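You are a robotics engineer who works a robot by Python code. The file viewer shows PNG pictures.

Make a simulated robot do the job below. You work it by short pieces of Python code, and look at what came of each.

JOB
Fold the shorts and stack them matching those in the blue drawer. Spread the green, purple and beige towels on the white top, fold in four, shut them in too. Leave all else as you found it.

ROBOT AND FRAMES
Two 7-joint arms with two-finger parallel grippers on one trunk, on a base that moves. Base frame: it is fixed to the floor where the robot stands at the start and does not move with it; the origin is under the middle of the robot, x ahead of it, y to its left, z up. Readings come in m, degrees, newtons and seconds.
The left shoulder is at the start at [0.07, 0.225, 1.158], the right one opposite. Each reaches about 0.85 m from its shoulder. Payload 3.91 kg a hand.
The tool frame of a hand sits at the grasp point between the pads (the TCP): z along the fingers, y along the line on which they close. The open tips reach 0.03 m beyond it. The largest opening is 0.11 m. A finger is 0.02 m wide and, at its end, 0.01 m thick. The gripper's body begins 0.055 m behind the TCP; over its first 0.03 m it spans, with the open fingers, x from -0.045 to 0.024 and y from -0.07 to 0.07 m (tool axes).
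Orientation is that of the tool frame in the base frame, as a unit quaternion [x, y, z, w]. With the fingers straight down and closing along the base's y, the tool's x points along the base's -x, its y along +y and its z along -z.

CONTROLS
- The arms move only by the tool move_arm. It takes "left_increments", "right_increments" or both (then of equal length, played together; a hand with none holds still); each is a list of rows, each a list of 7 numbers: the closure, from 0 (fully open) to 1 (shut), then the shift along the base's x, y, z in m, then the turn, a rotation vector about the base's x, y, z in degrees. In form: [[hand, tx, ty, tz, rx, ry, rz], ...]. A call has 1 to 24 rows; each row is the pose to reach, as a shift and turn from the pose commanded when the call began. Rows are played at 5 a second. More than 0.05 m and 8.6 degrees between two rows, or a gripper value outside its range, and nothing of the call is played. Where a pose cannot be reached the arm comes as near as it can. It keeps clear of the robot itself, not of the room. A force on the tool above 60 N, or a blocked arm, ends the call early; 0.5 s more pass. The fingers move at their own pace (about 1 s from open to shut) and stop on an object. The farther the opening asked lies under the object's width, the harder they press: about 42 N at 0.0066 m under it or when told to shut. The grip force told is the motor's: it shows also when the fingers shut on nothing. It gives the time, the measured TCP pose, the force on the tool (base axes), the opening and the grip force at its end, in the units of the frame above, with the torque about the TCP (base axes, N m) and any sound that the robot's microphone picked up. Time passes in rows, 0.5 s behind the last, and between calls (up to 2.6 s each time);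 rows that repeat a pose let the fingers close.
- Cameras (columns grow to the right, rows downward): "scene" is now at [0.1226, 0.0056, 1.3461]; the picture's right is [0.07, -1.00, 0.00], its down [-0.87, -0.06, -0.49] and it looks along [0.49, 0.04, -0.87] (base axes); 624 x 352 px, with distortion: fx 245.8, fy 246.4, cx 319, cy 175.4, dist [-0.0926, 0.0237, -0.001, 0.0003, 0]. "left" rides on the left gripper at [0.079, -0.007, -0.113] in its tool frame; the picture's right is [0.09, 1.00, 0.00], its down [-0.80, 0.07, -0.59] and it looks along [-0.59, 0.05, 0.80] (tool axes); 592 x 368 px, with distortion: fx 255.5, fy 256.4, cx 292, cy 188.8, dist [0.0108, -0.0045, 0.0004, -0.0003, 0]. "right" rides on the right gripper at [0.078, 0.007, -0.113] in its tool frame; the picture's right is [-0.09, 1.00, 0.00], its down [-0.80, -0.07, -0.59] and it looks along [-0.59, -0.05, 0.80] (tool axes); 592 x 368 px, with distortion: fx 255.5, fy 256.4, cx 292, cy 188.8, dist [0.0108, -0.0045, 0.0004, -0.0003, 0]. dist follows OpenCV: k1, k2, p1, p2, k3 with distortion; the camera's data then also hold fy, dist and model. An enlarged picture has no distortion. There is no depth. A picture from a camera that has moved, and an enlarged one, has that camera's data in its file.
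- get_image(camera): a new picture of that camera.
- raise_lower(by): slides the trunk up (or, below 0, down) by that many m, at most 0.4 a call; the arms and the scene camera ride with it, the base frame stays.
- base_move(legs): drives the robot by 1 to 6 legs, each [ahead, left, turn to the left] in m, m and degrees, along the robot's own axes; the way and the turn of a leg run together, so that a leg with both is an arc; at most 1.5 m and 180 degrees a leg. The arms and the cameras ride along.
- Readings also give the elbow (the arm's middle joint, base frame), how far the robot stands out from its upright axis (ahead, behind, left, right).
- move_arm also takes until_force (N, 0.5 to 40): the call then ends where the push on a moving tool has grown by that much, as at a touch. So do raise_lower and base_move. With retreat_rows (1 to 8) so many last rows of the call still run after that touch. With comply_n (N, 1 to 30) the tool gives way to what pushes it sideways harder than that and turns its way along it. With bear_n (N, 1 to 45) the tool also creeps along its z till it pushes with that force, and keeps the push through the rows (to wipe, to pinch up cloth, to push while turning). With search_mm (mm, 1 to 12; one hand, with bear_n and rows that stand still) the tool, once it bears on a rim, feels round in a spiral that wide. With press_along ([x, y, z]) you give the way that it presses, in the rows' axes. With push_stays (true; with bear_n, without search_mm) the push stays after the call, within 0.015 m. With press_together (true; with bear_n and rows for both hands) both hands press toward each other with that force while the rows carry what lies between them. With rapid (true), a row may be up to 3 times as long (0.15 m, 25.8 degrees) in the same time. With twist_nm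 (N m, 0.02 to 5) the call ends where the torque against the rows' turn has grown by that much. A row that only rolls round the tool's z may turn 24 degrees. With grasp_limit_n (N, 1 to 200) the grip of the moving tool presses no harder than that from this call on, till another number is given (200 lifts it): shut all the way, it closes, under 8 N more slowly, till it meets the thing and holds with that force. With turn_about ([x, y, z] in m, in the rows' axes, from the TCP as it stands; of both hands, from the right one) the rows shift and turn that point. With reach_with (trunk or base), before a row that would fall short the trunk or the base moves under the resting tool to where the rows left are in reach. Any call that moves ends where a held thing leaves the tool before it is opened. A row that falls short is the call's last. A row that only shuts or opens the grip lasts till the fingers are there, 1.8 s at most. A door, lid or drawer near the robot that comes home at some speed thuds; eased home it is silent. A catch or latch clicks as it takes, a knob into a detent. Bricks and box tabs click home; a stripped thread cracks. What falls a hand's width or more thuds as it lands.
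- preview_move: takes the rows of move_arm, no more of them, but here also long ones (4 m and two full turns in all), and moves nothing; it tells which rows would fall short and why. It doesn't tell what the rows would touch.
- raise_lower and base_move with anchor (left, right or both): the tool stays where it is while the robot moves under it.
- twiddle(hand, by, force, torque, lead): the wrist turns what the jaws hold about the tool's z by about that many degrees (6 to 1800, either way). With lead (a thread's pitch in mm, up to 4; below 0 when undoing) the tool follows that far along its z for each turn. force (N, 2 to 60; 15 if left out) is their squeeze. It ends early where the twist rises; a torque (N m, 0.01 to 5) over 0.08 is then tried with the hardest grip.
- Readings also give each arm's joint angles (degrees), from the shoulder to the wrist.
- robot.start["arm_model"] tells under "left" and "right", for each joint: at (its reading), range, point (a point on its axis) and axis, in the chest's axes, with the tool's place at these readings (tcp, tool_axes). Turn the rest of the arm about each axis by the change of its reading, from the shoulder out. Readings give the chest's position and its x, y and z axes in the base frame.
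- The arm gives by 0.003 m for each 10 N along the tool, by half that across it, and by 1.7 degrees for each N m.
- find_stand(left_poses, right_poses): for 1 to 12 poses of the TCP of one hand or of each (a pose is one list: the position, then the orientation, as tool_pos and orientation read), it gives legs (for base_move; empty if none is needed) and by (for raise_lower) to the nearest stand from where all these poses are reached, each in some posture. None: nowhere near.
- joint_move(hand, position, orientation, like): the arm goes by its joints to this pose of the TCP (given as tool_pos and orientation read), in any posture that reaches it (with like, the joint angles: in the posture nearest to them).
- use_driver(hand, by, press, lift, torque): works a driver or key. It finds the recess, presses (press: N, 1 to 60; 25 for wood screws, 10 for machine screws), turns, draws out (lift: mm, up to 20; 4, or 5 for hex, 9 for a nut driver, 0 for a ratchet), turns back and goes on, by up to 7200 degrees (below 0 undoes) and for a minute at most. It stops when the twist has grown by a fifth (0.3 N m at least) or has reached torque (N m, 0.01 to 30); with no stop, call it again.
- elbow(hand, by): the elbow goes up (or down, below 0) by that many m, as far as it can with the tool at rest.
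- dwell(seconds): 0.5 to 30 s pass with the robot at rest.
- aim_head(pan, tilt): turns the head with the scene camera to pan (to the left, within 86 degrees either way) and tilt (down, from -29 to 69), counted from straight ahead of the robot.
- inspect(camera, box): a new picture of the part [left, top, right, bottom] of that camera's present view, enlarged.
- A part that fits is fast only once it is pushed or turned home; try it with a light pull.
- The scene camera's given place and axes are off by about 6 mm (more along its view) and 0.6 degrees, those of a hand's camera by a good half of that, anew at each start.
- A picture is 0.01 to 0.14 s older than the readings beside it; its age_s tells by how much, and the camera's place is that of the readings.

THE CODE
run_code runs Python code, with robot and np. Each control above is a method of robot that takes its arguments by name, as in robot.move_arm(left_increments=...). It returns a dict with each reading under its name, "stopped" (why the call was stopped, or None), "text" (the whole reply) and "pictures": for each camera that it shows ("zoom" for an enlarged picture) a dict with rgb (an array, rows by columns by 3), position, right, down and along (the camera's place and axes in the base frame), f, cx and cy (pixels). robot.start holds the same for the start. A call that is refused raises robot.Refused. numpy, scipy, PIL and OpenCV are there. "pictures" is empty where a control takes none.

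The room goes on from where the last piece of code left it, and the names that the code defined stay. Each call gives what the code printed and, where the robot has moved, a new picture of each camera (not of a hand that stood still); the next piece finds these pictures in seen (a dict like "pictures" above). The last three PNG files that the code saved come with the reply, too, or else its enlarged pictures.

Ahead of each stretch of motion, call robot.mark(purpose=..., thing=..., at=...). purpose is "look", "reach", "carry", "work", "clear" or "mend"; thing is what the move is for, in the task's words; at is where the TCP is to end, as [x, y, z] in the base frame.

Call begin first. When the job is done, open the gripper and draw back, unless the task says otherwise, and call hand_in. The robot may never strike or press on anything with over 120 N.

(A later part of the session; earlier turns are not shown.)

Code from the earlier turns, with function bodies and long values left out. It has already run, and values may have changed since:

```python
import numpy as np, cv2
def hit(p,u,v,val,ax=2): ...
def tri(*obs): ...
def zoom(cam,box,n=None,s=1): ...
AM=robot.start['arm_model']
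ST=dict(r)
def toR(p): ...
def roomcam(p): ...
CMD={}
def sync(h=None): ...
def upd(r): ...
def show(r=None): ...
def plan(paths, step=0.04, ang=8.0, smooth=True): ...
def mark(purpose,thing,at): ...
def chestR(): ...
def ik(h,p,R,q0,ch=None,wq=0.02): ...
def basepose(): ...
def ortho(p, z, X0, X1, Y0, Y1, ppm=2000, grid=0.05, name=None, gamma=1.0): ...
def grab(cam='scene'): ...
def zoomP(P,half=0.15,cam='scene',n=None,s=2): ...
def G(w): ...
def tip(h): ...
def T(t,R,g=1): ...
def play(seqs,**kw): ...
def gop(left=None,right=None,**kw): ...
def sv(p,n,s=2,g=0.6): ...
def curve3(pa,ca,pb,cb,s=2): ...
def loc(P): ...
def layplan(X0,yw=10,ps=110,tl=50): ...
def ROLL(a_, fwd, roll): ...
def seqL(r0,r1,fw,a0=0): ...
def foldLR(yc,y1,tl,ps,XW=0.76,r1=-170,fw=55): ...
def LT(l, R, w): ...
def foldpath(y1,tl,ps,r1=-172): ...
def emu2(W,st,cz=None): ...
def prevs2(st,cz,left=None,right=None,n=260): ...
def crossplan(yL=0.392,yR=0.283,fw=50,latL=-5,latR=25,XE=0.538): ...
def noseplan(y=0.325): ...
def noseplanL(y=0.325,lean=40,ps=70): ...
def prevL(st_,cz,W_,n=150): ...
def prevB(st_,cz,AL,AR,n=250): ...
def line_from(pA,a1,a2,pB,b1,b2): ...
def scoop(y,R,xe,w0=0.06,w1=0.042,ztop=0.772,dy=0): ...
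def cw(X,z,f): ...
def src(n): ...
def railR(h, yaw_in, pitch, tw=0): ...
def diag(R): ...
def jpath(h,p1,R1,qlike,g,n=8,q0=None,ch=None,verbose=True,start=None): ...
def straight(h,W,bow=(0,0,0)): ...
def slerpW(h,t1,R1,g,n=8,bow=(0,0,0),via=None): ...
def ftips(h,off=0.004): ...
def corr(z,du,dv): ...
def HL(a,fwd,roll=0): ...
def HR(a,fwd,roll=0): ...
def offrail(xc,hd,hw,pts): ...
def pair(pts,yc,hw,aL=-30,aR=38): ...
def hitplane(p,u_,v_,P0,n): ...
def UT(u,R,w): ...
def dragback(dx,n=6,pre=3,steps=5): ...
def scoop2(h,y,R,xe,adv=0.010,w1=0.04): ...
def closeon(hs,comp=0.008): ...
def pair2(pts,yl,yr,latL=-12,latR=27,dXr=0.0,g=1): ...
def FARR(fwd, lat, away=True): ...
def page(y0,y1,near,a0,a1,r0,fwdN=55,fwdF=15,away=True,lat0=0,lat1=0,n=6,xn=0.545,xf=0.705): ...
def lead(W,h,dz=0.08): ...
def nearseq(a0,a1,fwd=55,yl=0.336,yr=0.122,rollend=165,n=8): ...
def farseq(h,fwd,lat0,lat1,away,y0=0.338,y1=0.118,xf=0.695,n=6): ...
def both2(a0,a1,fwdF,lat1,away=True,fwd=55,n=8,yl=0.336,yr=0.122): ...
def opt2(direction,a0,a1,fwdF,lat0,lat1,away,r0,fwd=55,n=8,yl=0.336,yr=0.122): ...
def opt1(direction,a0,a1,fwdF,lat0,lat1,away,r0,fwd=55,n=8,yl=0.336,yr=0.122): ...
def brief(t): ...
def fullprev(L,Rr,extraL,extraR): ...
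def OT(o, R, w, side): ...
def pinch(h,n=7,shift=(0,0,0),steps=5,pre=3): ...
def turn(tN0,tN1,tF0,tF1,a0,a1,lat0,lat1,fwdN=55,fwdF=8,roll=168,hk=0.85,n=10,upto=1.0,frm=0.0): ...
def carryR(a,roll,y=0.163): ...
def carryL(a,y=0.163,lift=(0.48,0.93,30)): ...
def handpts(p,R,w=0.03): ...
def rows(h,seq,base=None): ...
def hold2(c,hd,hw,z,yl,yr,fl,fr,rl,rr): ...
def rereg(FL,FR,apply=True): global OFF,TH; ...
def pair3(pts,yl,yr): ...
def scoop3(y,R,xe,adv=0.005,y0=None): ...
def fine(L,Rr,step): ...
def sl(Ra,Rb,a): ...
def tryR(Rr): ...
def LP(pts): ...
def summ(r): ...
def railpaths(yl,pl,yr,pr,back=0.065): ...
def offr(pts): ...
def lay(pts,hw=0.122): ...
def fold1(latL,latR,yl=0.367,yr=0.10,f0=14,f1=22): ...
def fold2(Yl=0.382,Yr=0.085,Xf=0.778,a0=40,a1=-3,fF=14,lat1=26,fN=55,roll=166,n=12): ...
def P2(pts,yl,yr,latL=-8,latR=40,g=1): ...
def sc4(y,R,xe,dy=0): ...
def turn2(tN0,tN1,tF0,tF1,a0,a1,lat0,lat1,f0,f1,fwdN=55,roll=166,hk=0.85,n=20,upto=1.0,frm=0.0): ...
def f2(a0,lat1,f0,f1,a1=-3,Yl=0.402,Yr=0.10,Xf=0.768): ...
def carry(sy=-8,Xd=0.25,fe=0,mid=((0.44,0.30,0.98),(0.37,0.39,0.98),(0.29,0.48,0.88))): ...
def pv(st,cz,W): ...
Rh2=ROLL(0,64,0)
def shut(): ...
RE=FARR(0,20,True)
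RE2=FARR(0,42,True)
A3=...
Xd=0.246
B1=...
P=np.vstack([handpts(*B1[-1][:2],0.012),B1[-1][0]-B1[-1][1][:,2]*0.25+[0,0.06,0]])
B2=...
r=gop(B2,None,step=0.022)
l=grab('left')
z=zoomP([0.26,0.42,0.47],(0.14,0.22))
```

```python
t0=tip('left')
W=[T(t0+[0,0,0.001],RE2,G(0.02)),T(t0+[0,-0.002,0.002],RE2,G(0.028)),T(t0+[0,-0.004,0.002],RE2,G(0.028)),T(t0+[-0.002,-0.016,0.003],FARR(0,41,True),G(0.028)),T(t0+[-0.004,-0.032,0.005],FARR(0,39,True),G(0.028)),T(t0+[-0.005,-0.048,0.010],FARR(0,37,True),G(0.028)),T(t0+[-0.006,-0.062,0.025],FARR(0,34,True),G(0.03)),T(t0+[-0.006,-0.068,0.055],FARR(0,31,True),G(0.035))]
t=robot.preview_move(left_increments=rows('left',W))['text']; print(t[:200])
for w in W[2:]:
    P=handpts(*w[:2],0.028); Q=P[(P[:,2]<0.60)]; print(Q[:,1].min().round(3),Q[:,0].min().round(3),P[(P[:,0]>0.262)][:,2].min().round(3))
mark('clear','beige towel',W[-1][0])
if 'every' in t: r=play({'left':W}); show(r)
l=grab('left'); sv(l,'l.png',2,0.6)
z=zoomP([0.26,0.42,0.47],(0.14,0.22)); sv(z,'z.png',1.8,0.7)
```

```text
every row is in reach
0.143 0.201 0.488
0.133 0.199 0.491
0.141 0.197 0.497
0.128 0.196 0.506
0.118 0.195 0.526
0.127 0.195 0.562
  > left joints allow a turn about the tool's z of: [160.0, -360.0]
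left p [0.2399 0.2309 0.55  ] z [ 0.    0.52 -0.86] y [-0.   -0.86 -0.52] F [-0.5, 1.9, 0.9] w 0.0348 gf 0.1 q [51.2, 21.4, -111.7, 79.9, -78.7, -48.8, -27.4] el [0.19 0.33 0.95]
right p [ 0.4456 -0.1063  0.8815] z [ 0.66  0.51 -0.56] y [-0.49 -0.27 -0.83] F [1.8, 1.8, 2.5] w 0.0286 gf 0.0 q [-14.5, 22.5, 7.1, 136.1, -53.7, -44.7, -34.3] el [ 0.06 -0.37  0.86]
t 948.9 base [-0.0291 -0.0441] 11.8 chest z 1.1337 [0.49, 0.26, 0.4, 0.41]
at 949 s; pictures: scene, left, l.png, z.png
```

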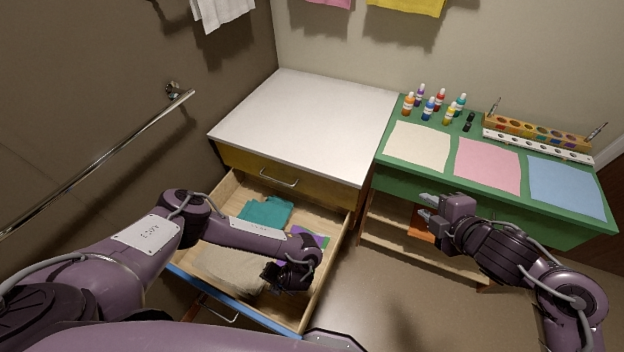

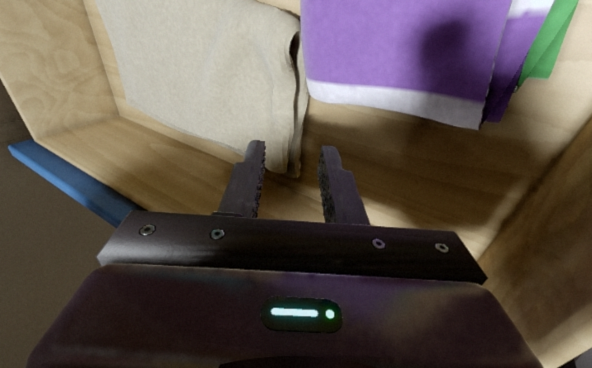

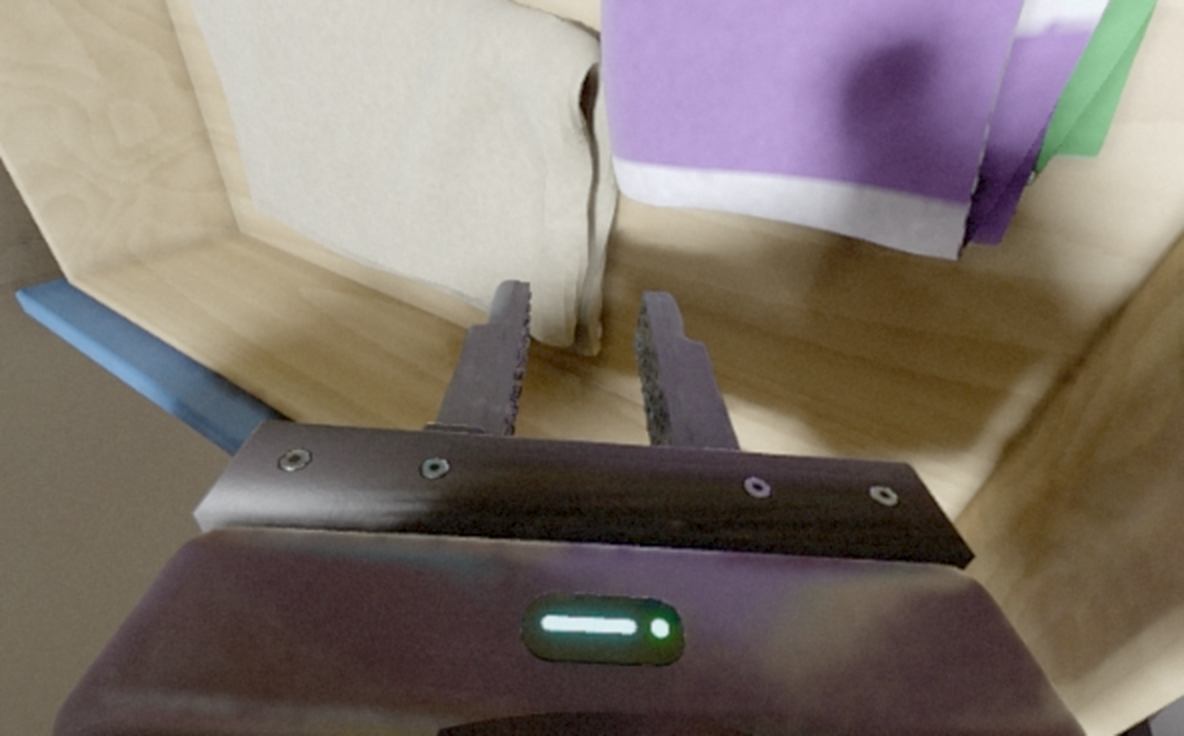

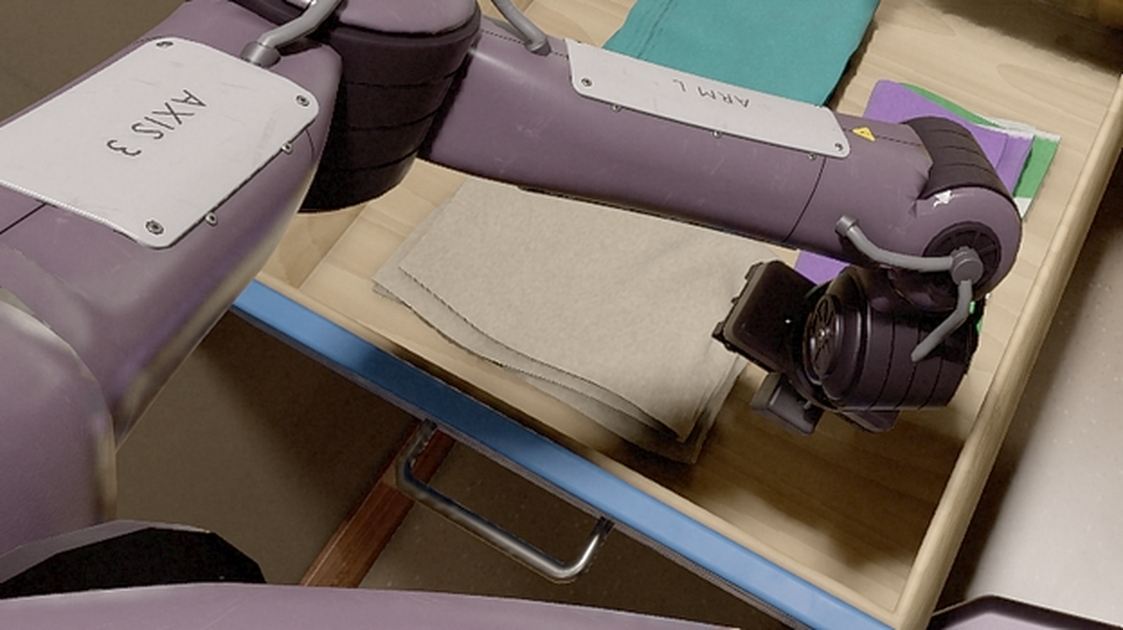

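```python
show()
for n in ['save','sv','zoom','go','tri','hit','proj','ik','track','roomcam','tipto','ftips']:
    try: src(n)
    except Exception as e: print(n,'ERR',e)
c=grab('scene'); 
from PIL import Image
Image.fromarray(c['rgb']).resize((1248,704),Image.LANCZOS).save('/tmp/s0.png')
cl=grab('left'); Image.fromarray(cl['rgb']).resize((1184,736),Image.LANCZOS).save('/tmp/l0.png')
```

```text
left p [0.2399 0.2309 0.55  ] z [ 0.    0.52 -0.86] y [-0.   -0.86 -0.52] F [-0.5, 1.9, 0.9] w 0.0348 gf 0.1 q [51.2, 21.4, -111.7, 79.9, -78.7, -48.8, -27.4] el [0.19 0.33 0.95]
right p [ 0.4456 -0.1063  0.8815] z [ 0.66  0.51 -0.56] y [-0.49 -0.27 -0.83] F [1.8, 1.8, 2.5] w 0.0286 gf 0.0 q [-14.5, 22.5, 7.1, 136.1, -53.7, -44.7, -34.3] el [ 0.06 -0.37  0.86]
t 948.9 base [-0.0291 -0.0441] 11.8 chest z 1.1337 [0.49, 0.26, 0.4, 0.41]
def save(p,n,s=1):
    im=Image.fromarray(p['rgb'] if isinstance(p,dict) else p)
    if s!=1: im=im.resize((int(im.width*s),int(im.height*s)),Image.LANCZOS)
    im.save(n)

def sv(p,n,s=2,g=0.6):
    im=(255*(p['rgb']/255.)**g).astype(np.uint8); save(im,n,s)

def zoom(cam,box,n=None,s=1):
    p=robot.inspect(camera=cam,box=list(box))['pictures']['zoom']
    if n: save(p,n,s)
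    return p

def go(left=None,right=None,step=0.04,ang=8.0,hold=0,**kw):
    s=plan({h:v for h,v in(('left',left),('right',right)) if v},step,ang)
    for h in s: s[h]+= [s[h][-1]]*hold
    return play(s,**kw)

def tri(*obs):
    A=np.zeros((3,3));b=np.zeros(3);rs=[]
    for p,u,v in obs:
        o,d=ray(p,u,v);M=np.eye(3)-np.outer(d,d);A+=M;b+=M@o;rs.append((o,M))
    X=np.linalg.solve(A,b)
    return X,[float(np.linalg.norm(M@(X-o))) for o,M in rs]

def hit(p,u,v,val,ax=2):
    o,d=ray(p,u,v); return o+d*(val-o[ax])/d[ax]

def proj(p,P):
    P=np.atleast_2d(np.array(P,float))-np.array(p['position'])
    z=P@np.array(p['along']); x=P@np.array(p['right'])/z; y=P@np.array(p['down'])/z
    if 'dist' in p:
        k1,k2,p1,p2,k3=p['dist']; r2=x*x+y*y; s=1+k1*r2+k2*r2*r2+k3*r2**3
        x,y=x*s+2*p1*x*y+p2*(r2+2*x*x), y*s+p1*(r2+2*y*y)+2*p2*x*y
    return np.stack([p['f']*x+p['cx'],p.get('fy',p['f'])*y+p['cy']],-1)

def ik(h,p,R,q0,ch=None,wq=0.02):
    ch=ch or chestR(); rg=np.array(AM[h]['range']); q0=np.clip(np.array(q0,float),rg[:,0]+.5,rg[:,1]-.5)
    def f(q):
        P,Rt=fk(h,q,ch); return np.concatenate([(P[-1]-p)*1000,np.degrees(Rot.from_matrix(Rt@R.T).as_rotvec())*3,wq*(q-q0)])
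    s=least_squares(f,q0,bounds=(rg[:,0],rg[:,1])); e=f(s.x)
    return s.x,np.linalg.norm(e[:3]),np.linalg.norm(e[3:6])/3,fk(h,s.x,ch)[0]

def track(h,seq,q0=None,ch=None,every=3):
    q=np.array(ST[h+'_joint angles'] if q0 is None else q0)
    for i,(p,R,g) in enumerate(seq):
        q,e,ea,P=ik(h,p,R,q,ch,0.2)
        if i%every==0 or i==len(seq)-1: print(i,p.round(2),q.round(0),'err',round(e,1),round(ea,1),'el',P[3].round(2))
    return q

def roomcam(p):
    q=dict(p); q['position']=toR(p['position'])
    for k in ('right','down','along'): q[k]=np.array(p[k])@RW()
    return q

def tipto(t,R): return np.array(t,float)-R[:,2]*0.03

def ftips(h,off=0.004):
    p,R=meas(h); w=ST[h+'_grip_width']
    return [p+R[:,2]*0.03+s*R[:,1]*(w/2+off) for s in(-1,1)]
at 949 s; pictures: s0.png, l0.png
```

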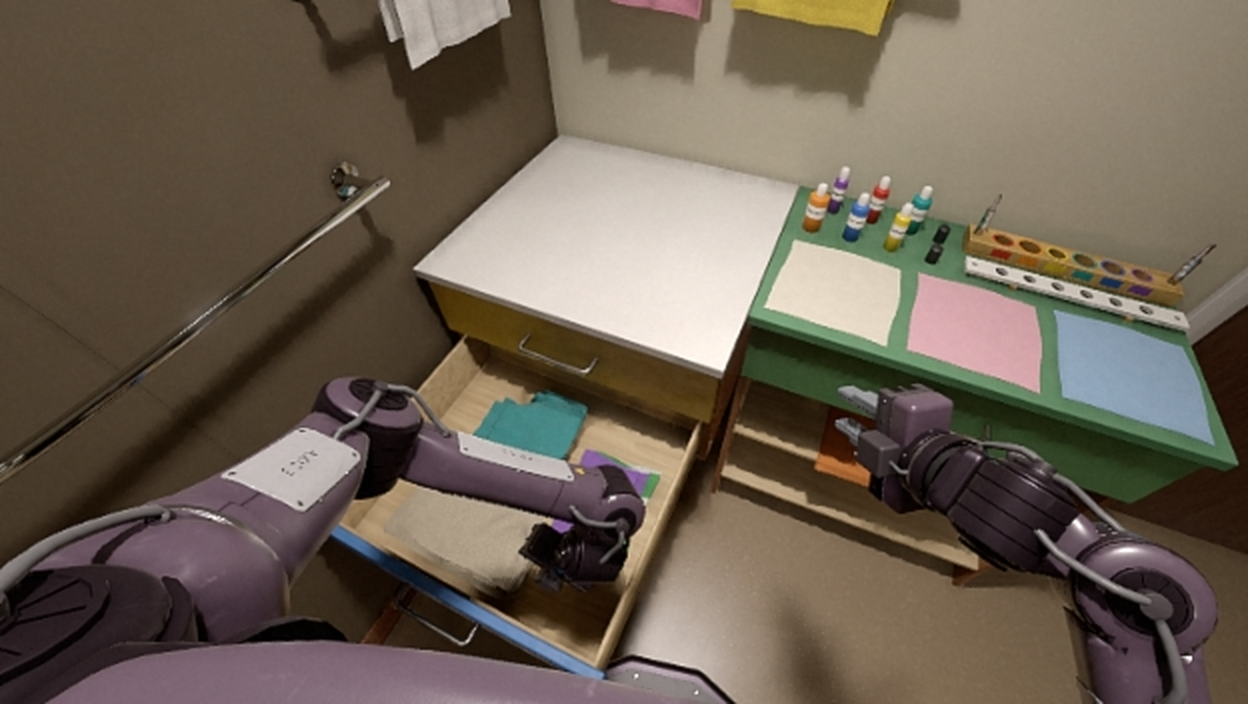

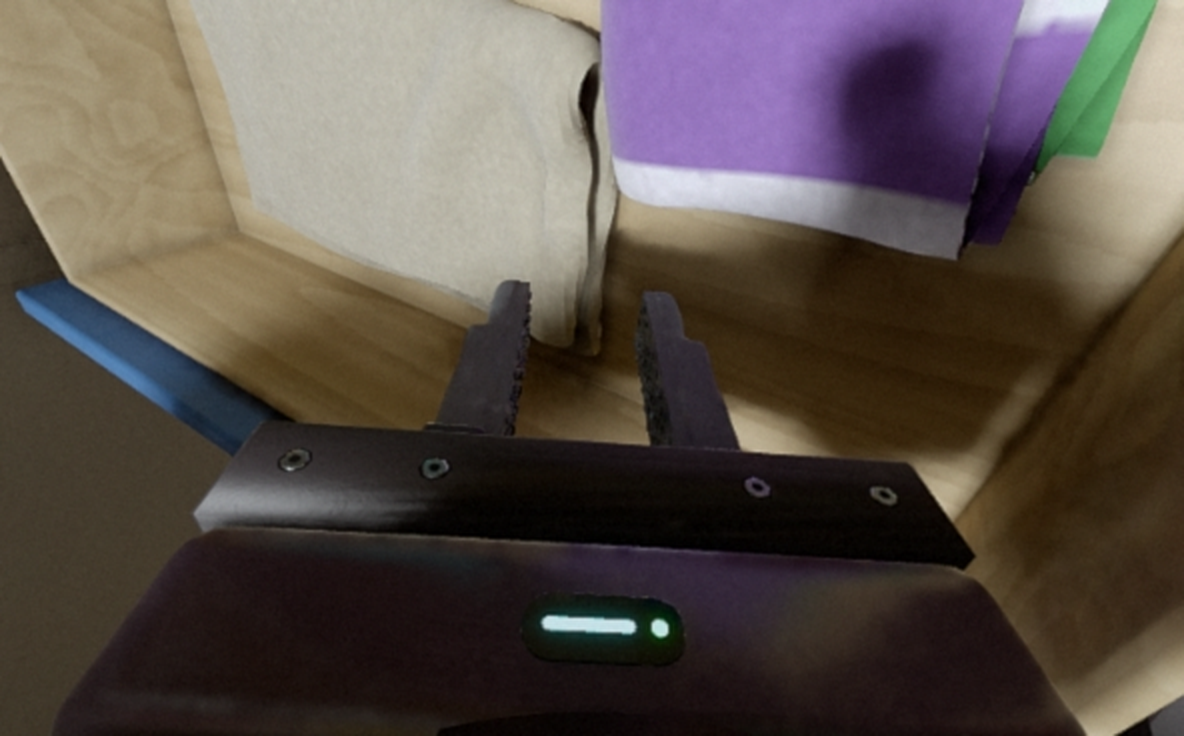

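```python
print(Rh2.round(2))
Ra=FARR(5,30,True)
W1=[T([0.24,0.262,0.615],Ra,G(0.037)),T([0.20,0.285,0.675],sl(Ra,Rh2,0.22),G(0.04)),T([0.11,0.315,0.685],sl(Ra,Rh2,0.6),G(0.045)),(np.array([0.02,0.35,0.65]),Rh2,G(0.05))]
print(fine(W1,None,0.04))
s=plan({'left':W1},0.04)['left']
q=np.array(ST['left_joint angles'])
for i,(p,R,g) in enumerate(s):
    q,e,ea,P=ik('left',p,R,q,None,0.2)
    H=handpts(p,R,0.11*(1-g))
    near=H[(H[:,0]>0.06)&(H[:,0]<0.19)]
    print(i,p.round(3),q.round(0),round(e,1),'el',P[3].round(2),'wr',P[5].round(2),'min z near panel',near[:,2].min().round(3) if len(near) else None,'Ymax',H[:,1].max().round(2),'Xmin',H[:,0].min().round(2))
print(AM['left']['range'])
```

```text
[[-0.    0.44  0.9 ]
 [ 1.    0.    0.  ]
 [-0.    0.9  -0.44]]
(18, 'every row is in reach')
0 [0.239 0.238 0.589] [  55.   26. -111.   90.  -84.  -49.  -22.] 0.3 el [0.19 0.35 0.97] wr [0.23 0.14 0.75] min z near panel 0.66 Ymax 0.28 Xmin 0.19
1 [0.238 0.245 0.627] [  66.   26. -121.  100.  -84.  -44.  -13.] 0.5 el [0.21 0.36 1.01] wr [0.22 0.15 0.79] min z near panel 0.636 Ymax 0.28 Xmin 0.18
2 [0.229 0.253 0.652] [  69.   33. -120.  109.  -84.  -46.   -9.] 0.1 el [0.2  0.38 1.03] wr [0.21 0.17 0.82] min z near panel 0.664 Ymax 0.29 Xmin 0.17
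3 [0.216 0.261 0.67 ] [  71.   41. -120.  118.  -79.  -49.   -9.] 0.1 el [0.17 0.42 1.05] wr [0.19 0.19 0.84] min z near panel 0.686 Ymax 0.31 Xmin 0.15
4 [0.204 0.27  0.689] [  73.   52. -121.  125.  -72.  -52.  -12.] 0.3 el [0.13 0.45 1.07] wr [0.17 0.21 0.86] min z near panel 0.709 Ymax 0.32 Xmin 0.12
5 [0.19  0.278 0.703] [  76.   64. -123.  132.  -60.  -55.  -21.] 0.6 el [0.08 0.47 1.09] wr [0.15 0.23 0.88] min z near panel 0.677 Ymax 0.34 Xmin 0.1
6 [0.173 0.285 0.704] [  76.   77. -130.  135.  -37.  -56.  -41.] 1.3 el [0.01 0.49 1.1 ] wr [0.12 0.24 0.88] min z near panel 0.671 Ymax 0.35 Xmin 0.07
7 [0.156 0.291 0.705] [  72.   90. -134.  138.  -11.  -51.  -65.] 1.2 el [-0.06  0.49  1.12] wr [0.09 0.26 0.88] min z near panel 0.672 Ymax 0.36 Xmin 0.05
8 [0.139 0.298 0.706] [  67.   98. -138.  138.    7.  -42.  -78.] 0.6 el [-0.1   0.48  1.13] wr [0.06 0.28 0.88] min z near panel 0.67 Ymax 0.37 Xmin 0.02
9 [0.122 0.304 0.708] [  64.  103. -142.  137.   17.  -32.  -82.] 0.2 el [-0.13  0.47  1.14] wr [0.03 0.29 0.88] min z near panel 0.669 Ymax 0.39 Xmin 0.0
10 [0.105 0.31  0.709] [  62.  107. -146.  136.   24.  -22.  -82.] 0.1 el [-0.14  0.46  1.16] wr [0.   0.31 0.87] min z near panel 0.667 Ymax 0.41 Xmin -0.02
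11 [0.09  0.317 0.707] [  56.  106. -147.  133.   32.  -13.  -77.] 0.3 el [-0.14  0.46  1.16] wr [-0.02  0.32  0.86] min z near panel 0.664 Ymax 0.42 Xmin -0.05
12 [0.078 0.322 0.697] [  48.   99. -147.  127.   45.   -7.  -69.] 0.5 el [-0.11  0.47  1.15] wr [-0.05  0.33  0.84] min z near panel 0.653 Ymax 0.43 Xmin -0.07
13 [0.066 0.328 0.688] [  40.   91. -147.  121.   59.   -4.  -60.] 0.5 el [-0.08  0.48  1.12] wr [-0.07  0.34  0.82] min z near panel 0.642 Ymax 0.44 Xmin -0.09
14 [0.055 0.333 0.678] [  33.   82. -147.  113.   73.   -2.  -51.] 0.4 el [-0.06  0.48  1.08] wr [-0.09  0.34  0.8 ] min z near panel 0.637 Ymax 0.45 Xmin -0.1
15 [0.043 0.339 0.669] [  24.   75. -144.  104.   84.   -3.  -42.] 0.4 el [-0.05  0.47  1.05] wr [-0.11  0.35  0.78] min z near panel 0.678 Ymax 0.46 Xmin -0.12
16 [0.032 0.344 0.659] [  -1.   74. -118.   98.   84.    2.  -34.] 1.3 el [-0.08  0.47  1.03] wr [-0.13  0.35  0.76] min z near panel 0.673 Ymax 0.46 Xmin -0.14
17 [0.02 0.35 0.65] [-25.  69. -90.  90.  84.   9. -27.] 1.0 el [-0.12  0.45  1.02] wr [-0.15  0.35  0.74] min z near panel 0.668 Ymax 0.46 Xmin -0.15
[[-66.0, 170.0], [-23.0, 147.0], [-147.0, 147.0], [2.0, 144.0], [-84.0, 84.0], [-115.0, 115.0], [-172.0, 172.0]]
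at 949 s; pictures: scene
```

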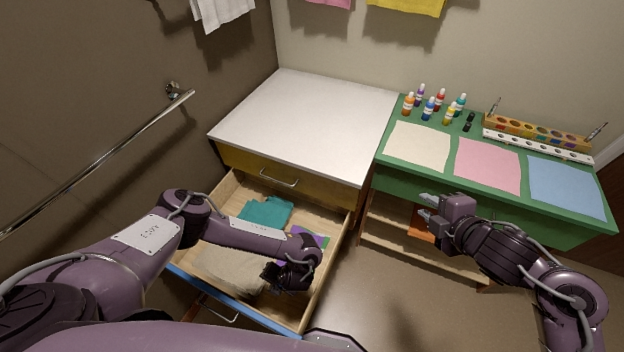

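```python
def chk(W,q=None,ch=None,step=0.04):
    s=plan({'left':W},step)['left']
    q=np.array(ST['left_joint angles']) if q is None else q
    for i,(p,R,g) in enumerate(s):
        q,e,ea,P=ik('left',p,R,q,ch,0.2)
        H=handpts(p,R,0.11*(1-g))
        near=H[(H[:,0]>0.09)&(H[:,0]<0.18)]
        el=P[3]
        d1=np.linalg.norm([max(0,-0.08-el[0]),0.58-el[1],0.965-el[2]]); d2=np.linalg.norm([max(0,el[0]+0.075),0.58-el[1],1.17-el[2]])
        print(i,p.round(3),q.round(0),round(e,1),'el',el.round(2),'rail',round(min(d1,d2),3),'zmin@panel',near[:,2].min().round(3) if len(near) else None)
    return q
W1=[T([0.24,0.255,0.585],sl(FARR(0,31,True),Rh2,0.1),G(0.037)),T([0.215,0.27,0.635],sl(Ra,Rh2,0.35),G(0.04)),T([0.13,0.30,0.652],sl(Ra,Rh2,0.75),G(0.042)),(np.array([0.04,0.335,0.662]),Rh2,G(0.045))]
print(fine(W1,None,0.04)); chk(W1)
print(toR(ST['chest position']))
```

```text
(16, 'every row is in reach')
0 [0.239 0.238 0.589] [  55.   30. -109.   93.  -79.  -49.  -22.] 0.2 el [0.17 0.37 0.97] rail 0.214 zmin@panel None
1 [0.235 0.245 0.617] [  57.   38. -107.  103.  -77.  -51.  -19.] 0.1 el [0.15 0.4  0.99] rail 0.182 zmin@panel 0.686
2 [0.227 0.25  0.629] [  57.   46. -108.  111.  -68.  -53.  -21.] 0.2 el [0.13 0.43 1.01] rail 0.159 zmin@panel 0.689
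3 [0.219 0.256 0.641] [  59.   55. -111.  117.  -55.  -55.  -27.] 0.4 el [0.1  0.45 1.03] rail 0.144 zmin@panel 0.692
4 [0.211 0.261 0.653] [  61.   64. -115.  123.  -38.  -55.  -37.] 0.6 el [0.06 0.47 1.05] rail 0.14 zmin@panel 0.694
5 [0.202 0.267 0.663] [  61.   72. -121.  127.  -17.  -54.  -51.] 0.7 el [0.02 0.48 1.07] rail 0.145 zmin@panel 0.694
6 [0.186 0.272 0.665] [  58.   79. -126.  129.    3.  -48.  -63.] 0.5 el [-0.01  0.49  1.08] rail 0.141 zmin@panel 0.629
7 [0.171 0.278 0.666] [  54.   83. -130.  129.   19.  -41.  -69.] 0.3 el [-0.03  0.49  1.09] rail 0.128 zmin@panel 0.628
8 [0.156 0.284 0.668] [  50.   85. -133.  128.   31.  -33.  -71.] 0.2 el [-0.05  0.49  1.1 ] rail 0.122 zmin@panel 0.627
9 [0.14  0.29  0.669] [  46.   85. -136.  127.   40.  -26.  -69.] 0.2 el [-0.05  0.49  1.1 ] rail 0.121 zmin@panel 0.627
10 [0.125 0.295 0.671] [  42.   85. -138.  124.   49.  -19.  -66.] 0.1 el [-0.05  0.48  1.09] rail 0.123 zmin@panel 0.628
11 [0.109 0.301 0.673] [  38.   83. -140.  121.   59.  -13.  -61.] 0.2 el [-0.05  0.48  1.09] rail 0.13 zmin@panel 0.628
12 [0.092 0.309 0.67 ] [  33.   79. -141.  115.   69.   -8.  -53.] 0.2 el [-0.05  0.48  1.07] rail 0.142 zmin@panel 0.626
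13 [0.075 0.318 0.667] [  26.   74. -141.  109.   80.   -5.  -45.] 0.2 el [-0.04  0.48  1.04] rail 0.131 zmin@panel 0.674
14 [0.057 0.326 0.665] [  10.   73. -127.  103.   84.   -1.  -38.] 0.8 el [-0.06  0.47  1.03] rail 0.13 zmin@panel 0.676
15 [0.04  0.335 0.662] [-17.  71. -99.  97.  84.   6. -31.] 1.2 el [-0.1   0.45  1.03] rail 0.14 zmin@panel None
[-0.0282 -0.0432  1.1337]
at 949 s; pictures: scene
```

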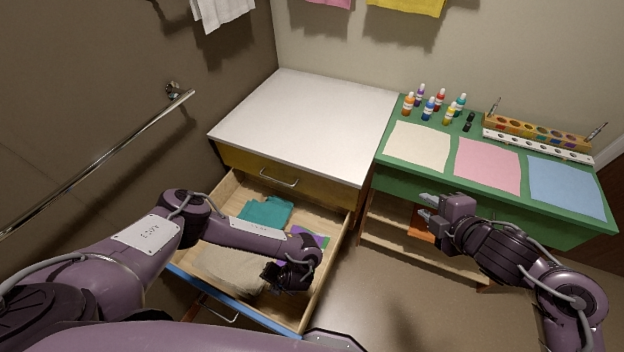

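```python
W1=[T([0.24,0.255,0.585],sl(FARR(0,31,True),Rh2,0.1),G(0.037)),T([0.215,0.27,0.637],sl(Ra,Rh2,0.35),G(0.04)),T([0.13,0.30,0.654],sl(Ra,Rh2,0.75),G(0.042)),(np.array([0.045,0.335,0.66]),Rh2,G(0.045)),(np.array([0.025,0.35,0.62]),Rh2,G(0.045))]
mark('reach','blue drawer handle',[0.082,0.355,0.508])
r=gop(W1,None,step=0.04); show(r)
```

```text
> left joints allow a turn about the tool's z of: [140.0, -200.0]
left p [0.0246 0.35   0.6203] z [ 0.9  -0.   -0.44] y [0.44 0.   0.9 ] F [4.1, 2.0, -2.0] w 0.0448 gf 0.1 q [-27.4, 63.7, -83.8, 83.3, 81.0, 11.3, -25.2] el [-0.13  0.43  1.  ]
right p [ 0.4452 -0.1052  0.8817] z [ 0.66  0.51 -0.56] y [-0.49 -0.27 -0.83] F [2.4, -1.7, 3.5] w 0.0286 gf 0.1 q [-14.1, 22.4, 7.0, 135.8, -53.9, -44.7, -34.2] el [ 0.06 -0.37  0.86]
t 953.5 base [-0.0291 -0.0441] 11.8 chest z 1.1333 [0.49, 0.26, 0.55, 0.41]
at 953 s; pictures: scene, left
```

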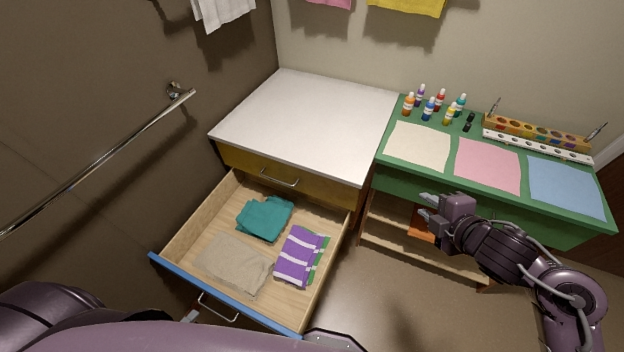

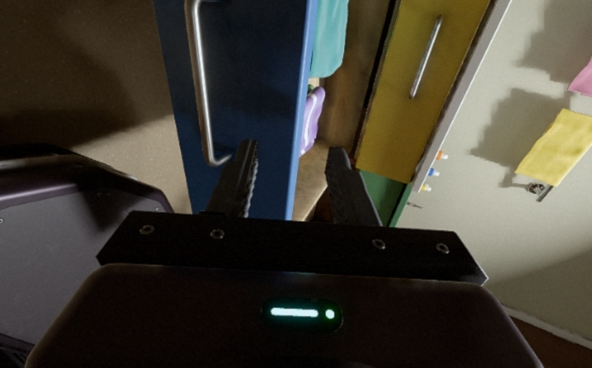

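```python
z=roomcam(zoom('scene',[170,180,350,320],'/tmp/z1.png',2))
cl=grab('left'); sv(cl,'/tmp/l1.png',2,0.6)
zl=roomcam(zoom('left',[150,0,400,200],None)); sv(zl,'/tmp/zl.png',2,0.6)
print(z['rgb'].shape,zl['rgb'].shape)
```

```text
(350, 624, 3) (373, 592, 3)
at 953 s; pictures: z1.png, l1.png, zl.png
```

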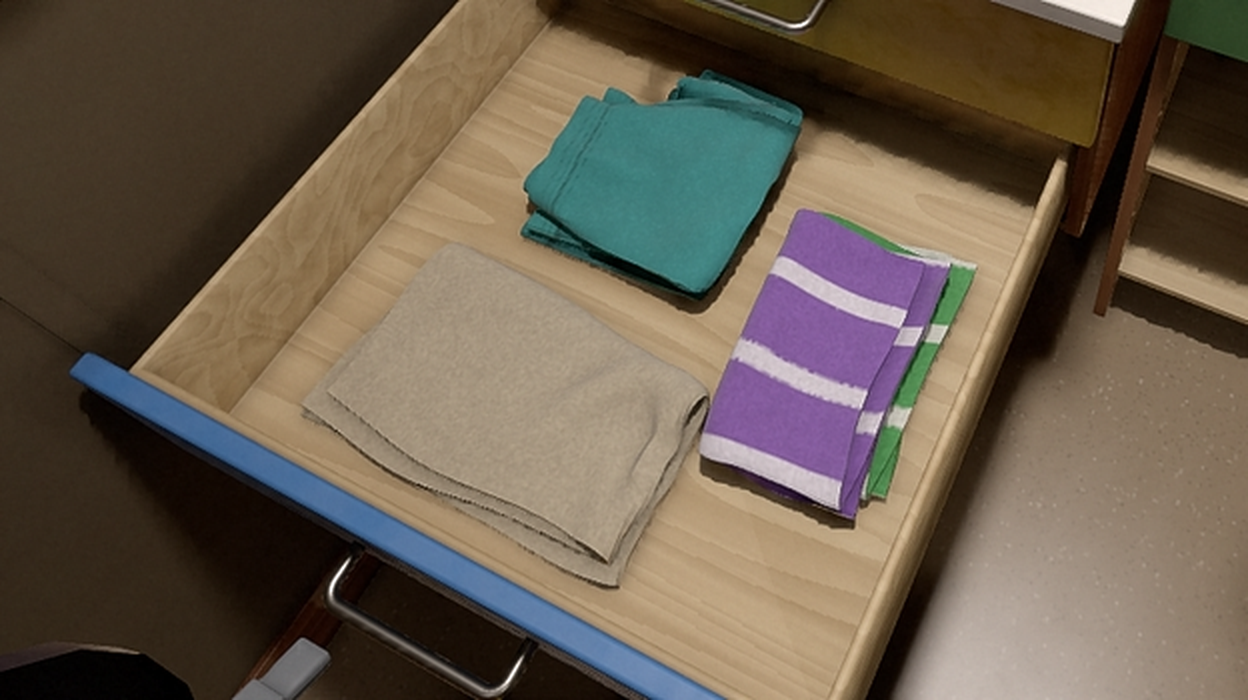

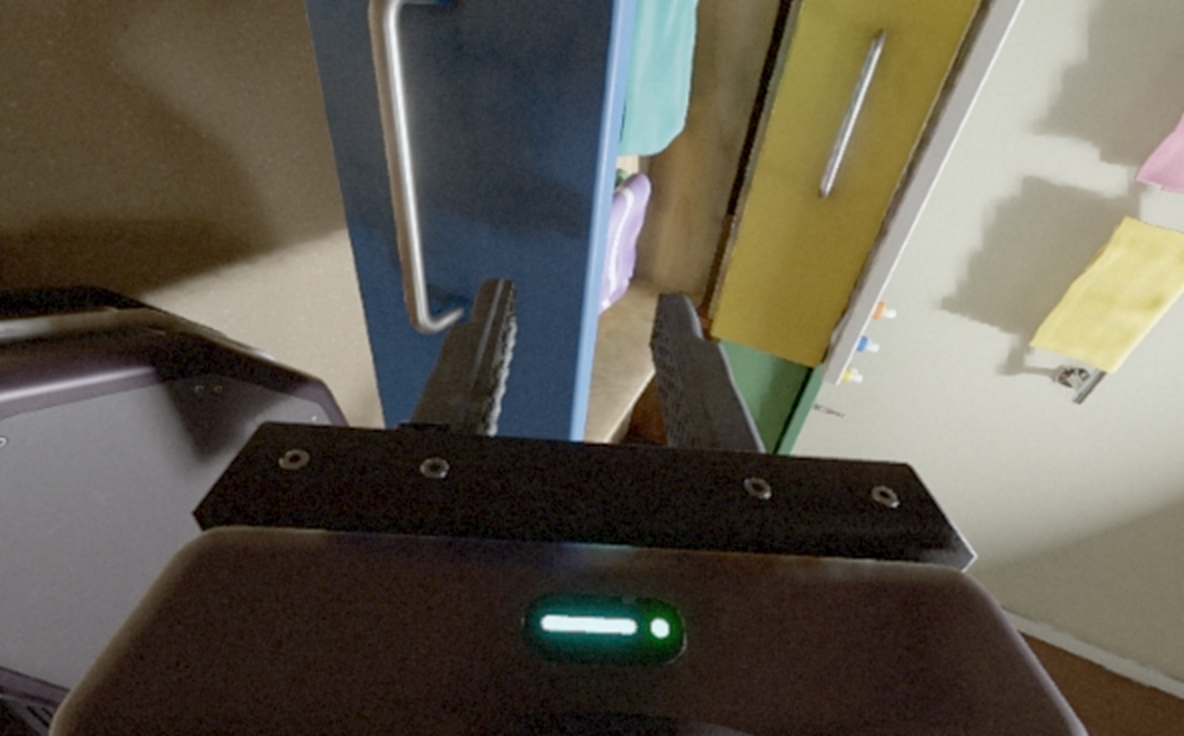

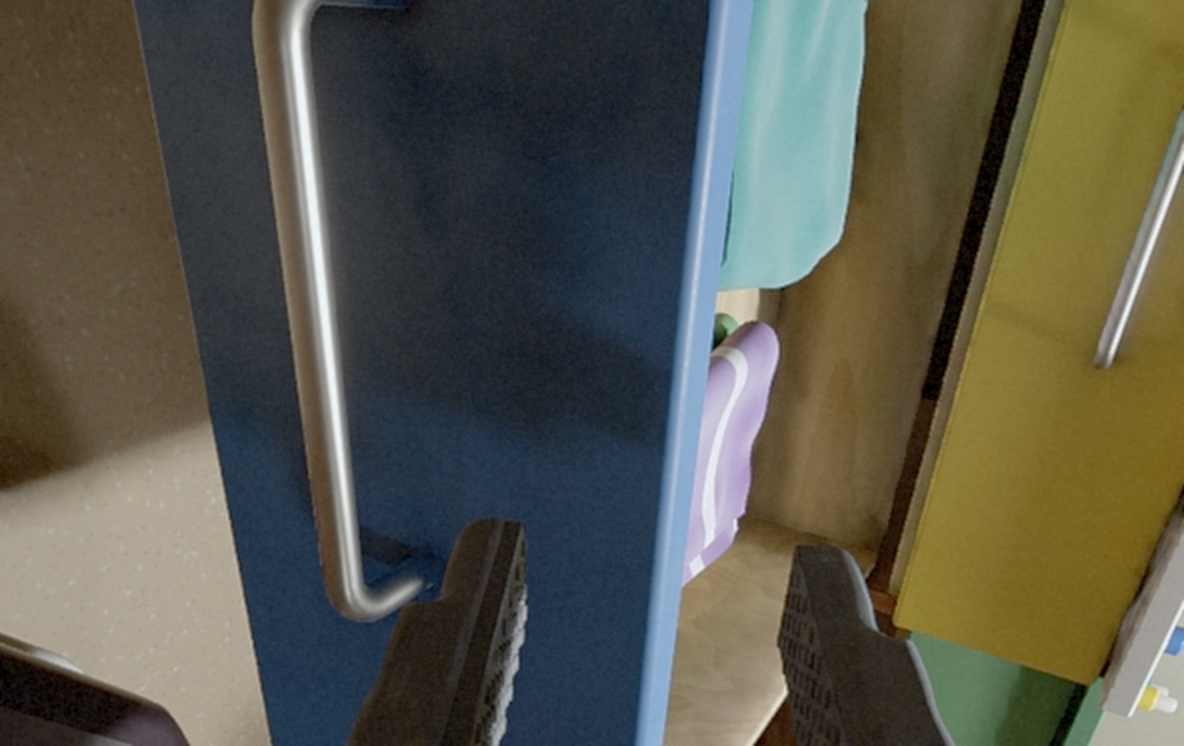

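```python
for u,v in[(284,60),(305,300),(335,560)]: print('L',hit(zl,u/2,v/2,0.507).round(4))
for u,v in[(358,620),(420,656),(470,684)]: print('S',hit(z,u/2,v/2,0.507).round(4))
print('corner R',tri((zl,350/2,603/2),(z,497/2,688/2)))
print('corner L',tri((zl,288/2,5/2),(z,333/2,597/2)))
# calibrate against the shut yellow drawer's handle
cs=grab('scene')
print('yellow',[hit(cl,u/2,v/2,0.515,0).round(3) for u,v in[(879,40),(826,190)]])
st=None
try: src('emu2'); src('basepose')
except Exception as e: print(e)
```

```text
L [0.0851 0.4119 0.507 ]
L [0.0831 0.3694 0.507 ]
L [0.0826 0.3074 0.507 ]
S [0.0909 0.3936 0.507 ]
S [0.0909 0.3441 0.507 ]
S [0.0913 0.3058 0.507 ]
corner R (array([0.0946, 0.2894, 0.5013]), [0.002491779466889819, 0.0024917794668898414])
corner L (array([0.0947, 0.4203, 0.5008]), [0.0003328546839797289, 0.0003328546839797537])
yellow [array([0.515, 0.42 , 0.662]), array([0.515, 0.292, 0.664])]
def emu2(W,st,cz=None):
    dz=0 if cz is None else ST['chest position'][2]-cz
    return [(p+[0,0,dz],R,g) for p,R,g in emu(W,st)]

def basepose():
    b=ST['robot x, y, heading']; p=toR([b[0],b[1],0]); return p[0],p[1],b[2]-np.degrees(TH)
at 953 s; pictures: none, as the robot has not moved
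```

```python
print('post on panel',hit(zl,420/2,585/2,0.505).round(4),hit(zl,405/2,0,0.505).round(4))
st=basepose()
Wsh=[(np.array([0.025,0.35,0.535]),Rh2,0.6),(np.array([0.078,0.355,0.509]),Rh2,0.7)]+[(np.array([x,0.355,0.509]),Rh2,0.7) for x in np.arange(0.12,0.53,0.04)]
for cz in(1.06,1.048,1.035): print(cz,pv(st,cz,Wsh))
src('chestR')
ch=chestR(); print(ch)
```

```text
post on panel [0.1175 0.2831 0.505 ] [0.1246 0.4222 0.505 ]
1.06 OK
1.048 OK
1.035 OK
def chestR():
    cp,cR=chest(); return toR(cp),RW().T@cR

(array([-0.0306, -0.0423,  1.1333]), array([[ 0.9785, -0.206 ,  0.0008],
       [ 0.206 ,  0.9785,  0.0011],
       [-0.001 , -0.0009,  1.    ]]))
at 953 s; pictures: scene
```

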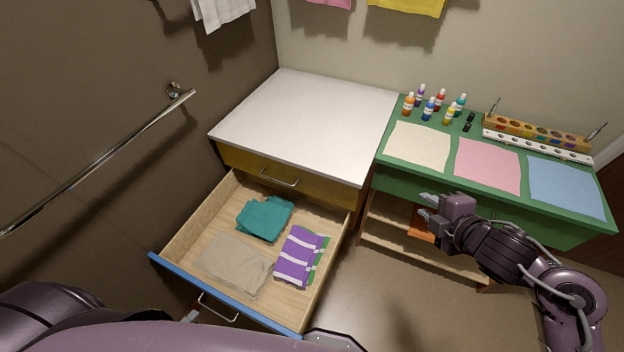

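```python
mark('reach','blue drawer handle',[0.076,0.355,0.510])
r=upd(robot.raise_lower(by=-0.085)); sync(); show(r)
r=gop([(np.array([0.05,0.353,0.5225]),Rh2,G(0.034)),(np.array([0.076,0.355,0.510]),Rh2,G(0.03))],None,step=0.02); show(r)
```

```text
left p [0.0243 0.3501 0.5355] z [ 0.9  -0.   -0.44] y [0.44 0.   0.9 ] F [2.4, 2.1, -0.6] w 0.0448 gf 0.0 q [-27.5, 63.7, -83.7, 83.3, 81.0, 11.3, -25.2] el [-0.13  0.43  0.91]
right p [ 0.4457 -0.1056  0.7975] z [ 0.66  0.51 -0.56] y [-0.49 -0.27 -0.83] F [2.0, -0.6, 2.7] w 0.0286 gf 0.0 q [-14.0, 22.4, 7.0, 135.8, -54.0, -44.7, -34.1] el [ 0.06 -0.37  0.78]
t 955.1 base [-0.0291 -0.0441] 11.8 chest z 1.0488 [0.49, 0.26, 0.55, 0.41]
  > left joints allow a turn about the tool's z of: [150.0, -280.0]
left p [0.0767 0.3551 0.5095] z [ 0.9  -0.   -0.44] y [ 0.44 -0.    0.9 ] F [4.0, 2.5, -1.1] w 0.0298 gf 0.0 q [-26.7, 61.4, -73.5, 82.3, 69.9, 12.3, -27.2] el [-0.13  0.43  0.9 ]
right p [ 0.4457 -0.1055  0.7969] z [ 0.66  0.51 -0.56] y [-0.49 -0.27 -0.83] F [1.4, -0.3, 4.2] w 0.0286 gf 0.1 q [-14.0, 22.5, 7.0, 135.8, -54.0, -44.7, -34.1] el [ 0.06 -0.37  0.78]
t 956.2 base [-0.0291 -0.0441] 11.8 chest z 1.0485 [0.49, 0.26, 0.55, 0.41]
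at 956 s; pictures: scene, right, left
```

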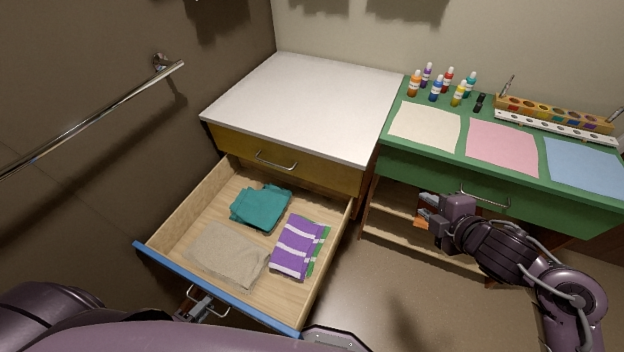

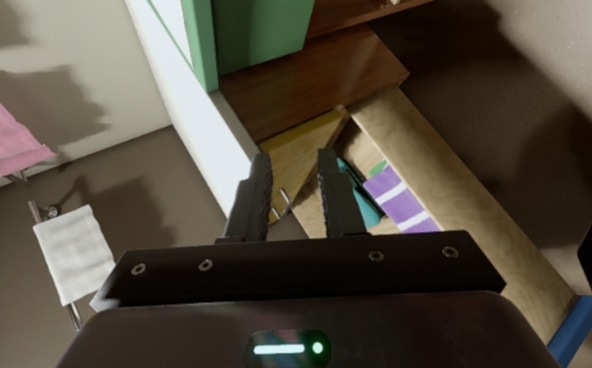

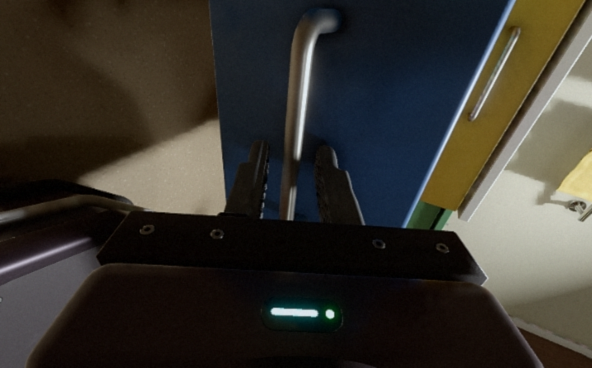

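```python
mark('work','blue drawer',[0.507,0.355,0.5095])
p0=CMD['left'][0].copy()
r=play({'left':[(p0,Rh2,1.0)]}); show(r)
w=ST['left_grip_width']
if 0.005<w<0.015:
    v=np.array([0.25,0.5,0.75]+[1]*13+[0.85,0.65,0.45,0.3,0.18]); xs=p0[0]+np.cumsum(v)/v.sum()*(0.491-p0[0])
    print(np.diff(xs).max())
    r=play({'left':[(np.array([x,p0[1],p0[2]]),Rh2,1.0) for x in xs]},comply_n=10); show(r)
```

```text
> left joints allow a turn about the tool's z of: [150.0, -280.0]
left p [0.0757 0.3549 0.5091] z [ 0.9   0.01 -0.44] y [0.44 0.   0.9 ] F [3.0, 1.4, -1.3] w 0.0096 gf 42.2 q [-26.9, 61.3, -73.4, 82.5, 70.0, 11.8, -27.1] el [-0.13  0.43  0.9 ]
right p [ 0.4456 -0.1053  0.7969] z [ 0.66  0.51 -0.56] y [-0.49 -0.27 -0.83] F [1.5, 0.0, 4.1] w 0.0286 gf 0.2 q [-14.0, 22.4, 7.0, 135.8, -54.0, -44.7, -34.1] el [ 0.06 -0.37  0.78]
t 957.1 base [-0.0291 -0.0441] 11.8 chest z 1.0485 [0.49, 0.26, 0.55, 0.41]
0.024512699350265843
  > left joints allow a turn about the tool's z of: [190.0, -300.0]
left p [0.4904 0.3542 0.5091] z [ 0.9   0.   -0.44] y [0.44 0.   0.9 ] F [0.1, 1.9, -0.4] w 0.0096 gf 42.5 q [19.6, 38.9, -60.5, 62.3, 17.8, 0.5, -32.9] el [0.04 0.38 0.82]
right p [ 0.4457 -0.1058  0.7968] z [ 0.66  0.51 -0.56] y [-0.49 -0.27 -0.83] F [1.5, 0.0, 4.3] w 0.0286 gf 0.1 q [-14.2, 22.4, 7.1, 136.0, -54.0, -44.7, -34.1] el [ 0.06 -0.37  0.78]
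t 961.6 base [-0.0291 -0.0441] 11.8 chest z 1.0485 [0.63, 0.26, 0.48, 0.41]
at 962 s; pictures: scene, left
```

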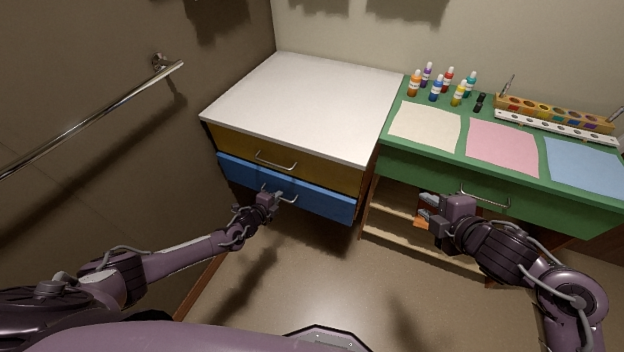

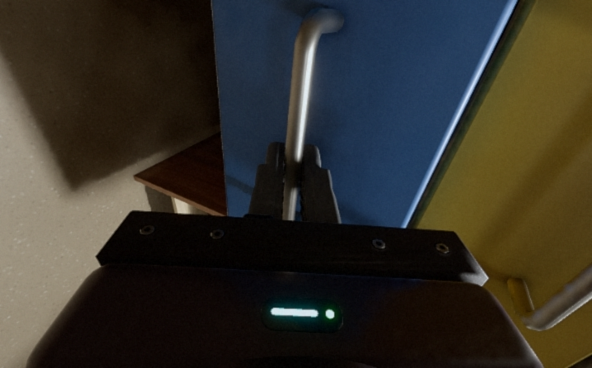

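```python
p0=CMD['left'][0].copy()
r=play({'left':[(p0+[d,0,0],Rh2,1.0) for d in np.arange(0.004,0.0285,0.004)]},until_force=10); show(r)
```

```text
STOPPED: stopped in row 7 (left hand): the force on the tool changed by as much as was asked; the commanded pose now lies on the row's line, as far along as the tool got
  > left joints allow a turn about the tool's z of: [190.0, -290.0]
  > heard: click
  > stopped in row 7 (left hand): the force on the tool changed by as much as was asked; the commanded pose now lies on the row's line, as far along as the tool got
left p [0.51   0.3542 0.5091] z [ 0.9   0.   -0.44] y [0.44 0.   0.9 ] F [-0.2, 1.6, -1.1] w 0.0096 gf 42.4 q [22.4, 36.3, -60.4, 58.3, 15.7, 1.1, -33.2] el [0.06 0.37 0.82]
right p [ 0.4457 -0.1059  0.7969] z [ 0.66  0.51 -0.56] y [-0.49 -0.27 -0.83] F [1.0, 0.8, 4.4] w 0.0286 gf 0.0 q [-14.3, 22.4, 7.1, 136.0, -54.0, -44.7, -34.1] el [ 0.06 -0.37  0.78]
t 963.6 base [-0.0291 -0.0441] 11.8 chest z 1.0485 [0.65, 0.26, 0.46, 0.41]
at 964 s; pictures: scene, left
```

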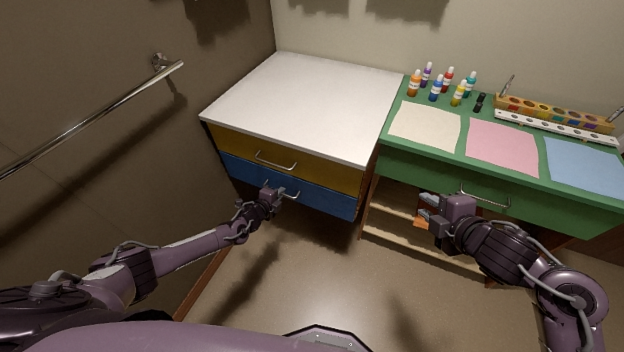

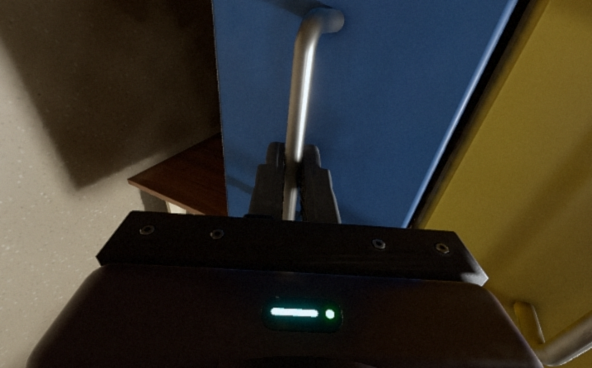

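```python
p0=CMD['left'][0].copy(); zt=Rh2[:,2]
pe=np.array([0.33,0.33,0.63])
mark('clear','blue drawer',pe)
r=play({'left':[(p0,Rh2,G(0.03))]})
print(ST['left_grip_width'])
if ST['left_grip_width']>0.025:
    r=gop([(p0-zt*0.02,Rh2,G(0.034)),(p0-zt*0.06,Rh2,G(0.045)),(pe,Rh2,G(0.08))],None,step=[0.015,0.025,0.035])
show(r)
```

```text
0.0296
  > left joints allow a turn about the tool's z of: [140.0, -260.0]
left p [0.3301 0.3308 0.6305] z [ 0.9   0.   -0.43] y [ 0.43 -0.01  0.9 ] F [4.3, 1.7, -2.0] w 0.0796 gf 0.0 q [-4.2, 73.0, -59.3, 111.9, 36.6, -14.0, -34.4] el [-0.06  0.47  0.94]
right p [ 0.4458 -0.1055  0.7968] z [ 0.66  0.51 -0.56] y [-0.49 -0.27 -0.83] F [0.5, 0.5, 5.1] w 0.0286 gf 0.1 q [-14.2, 22.4, 7.1, 135.9, -54.0, -44.7, -34.2] el [ 0.06 -0.37  0.78]
t 967.1 base [-0.0291 -0.0441] 11.8 chest z 1.0485 [0.49, 0.26, 0.58, 0.41]
at 967 s; pictures: scene, left
```

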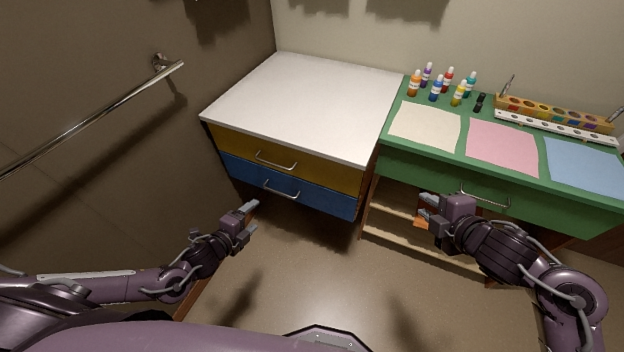

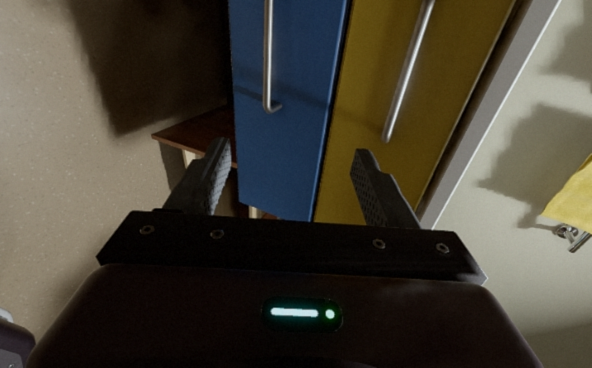

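```python
z=roomcam(zoom('scene',[185,95,405,240],'/tmp/z2.png',2))
zr=roomcam(zoom('right',[130,0,450,240],None)); sv(zr,'/tmp/zr.png',2,0.7)
a=Image.fromarray(robot.start['pictures']['scene']['rgb']); b=Image.fromarray(grab('scene')['rgb'])
im=Image.new('RGB',(624,704)); im.paste(a,(0,0)); im.paste(b,(0,352)); im.resize((1092,1232),Image.LANCZOS).save('/tmp/cmp.png')
```

```text
at 967 s; pictures: z2.png, zr.png, cmp.png
```

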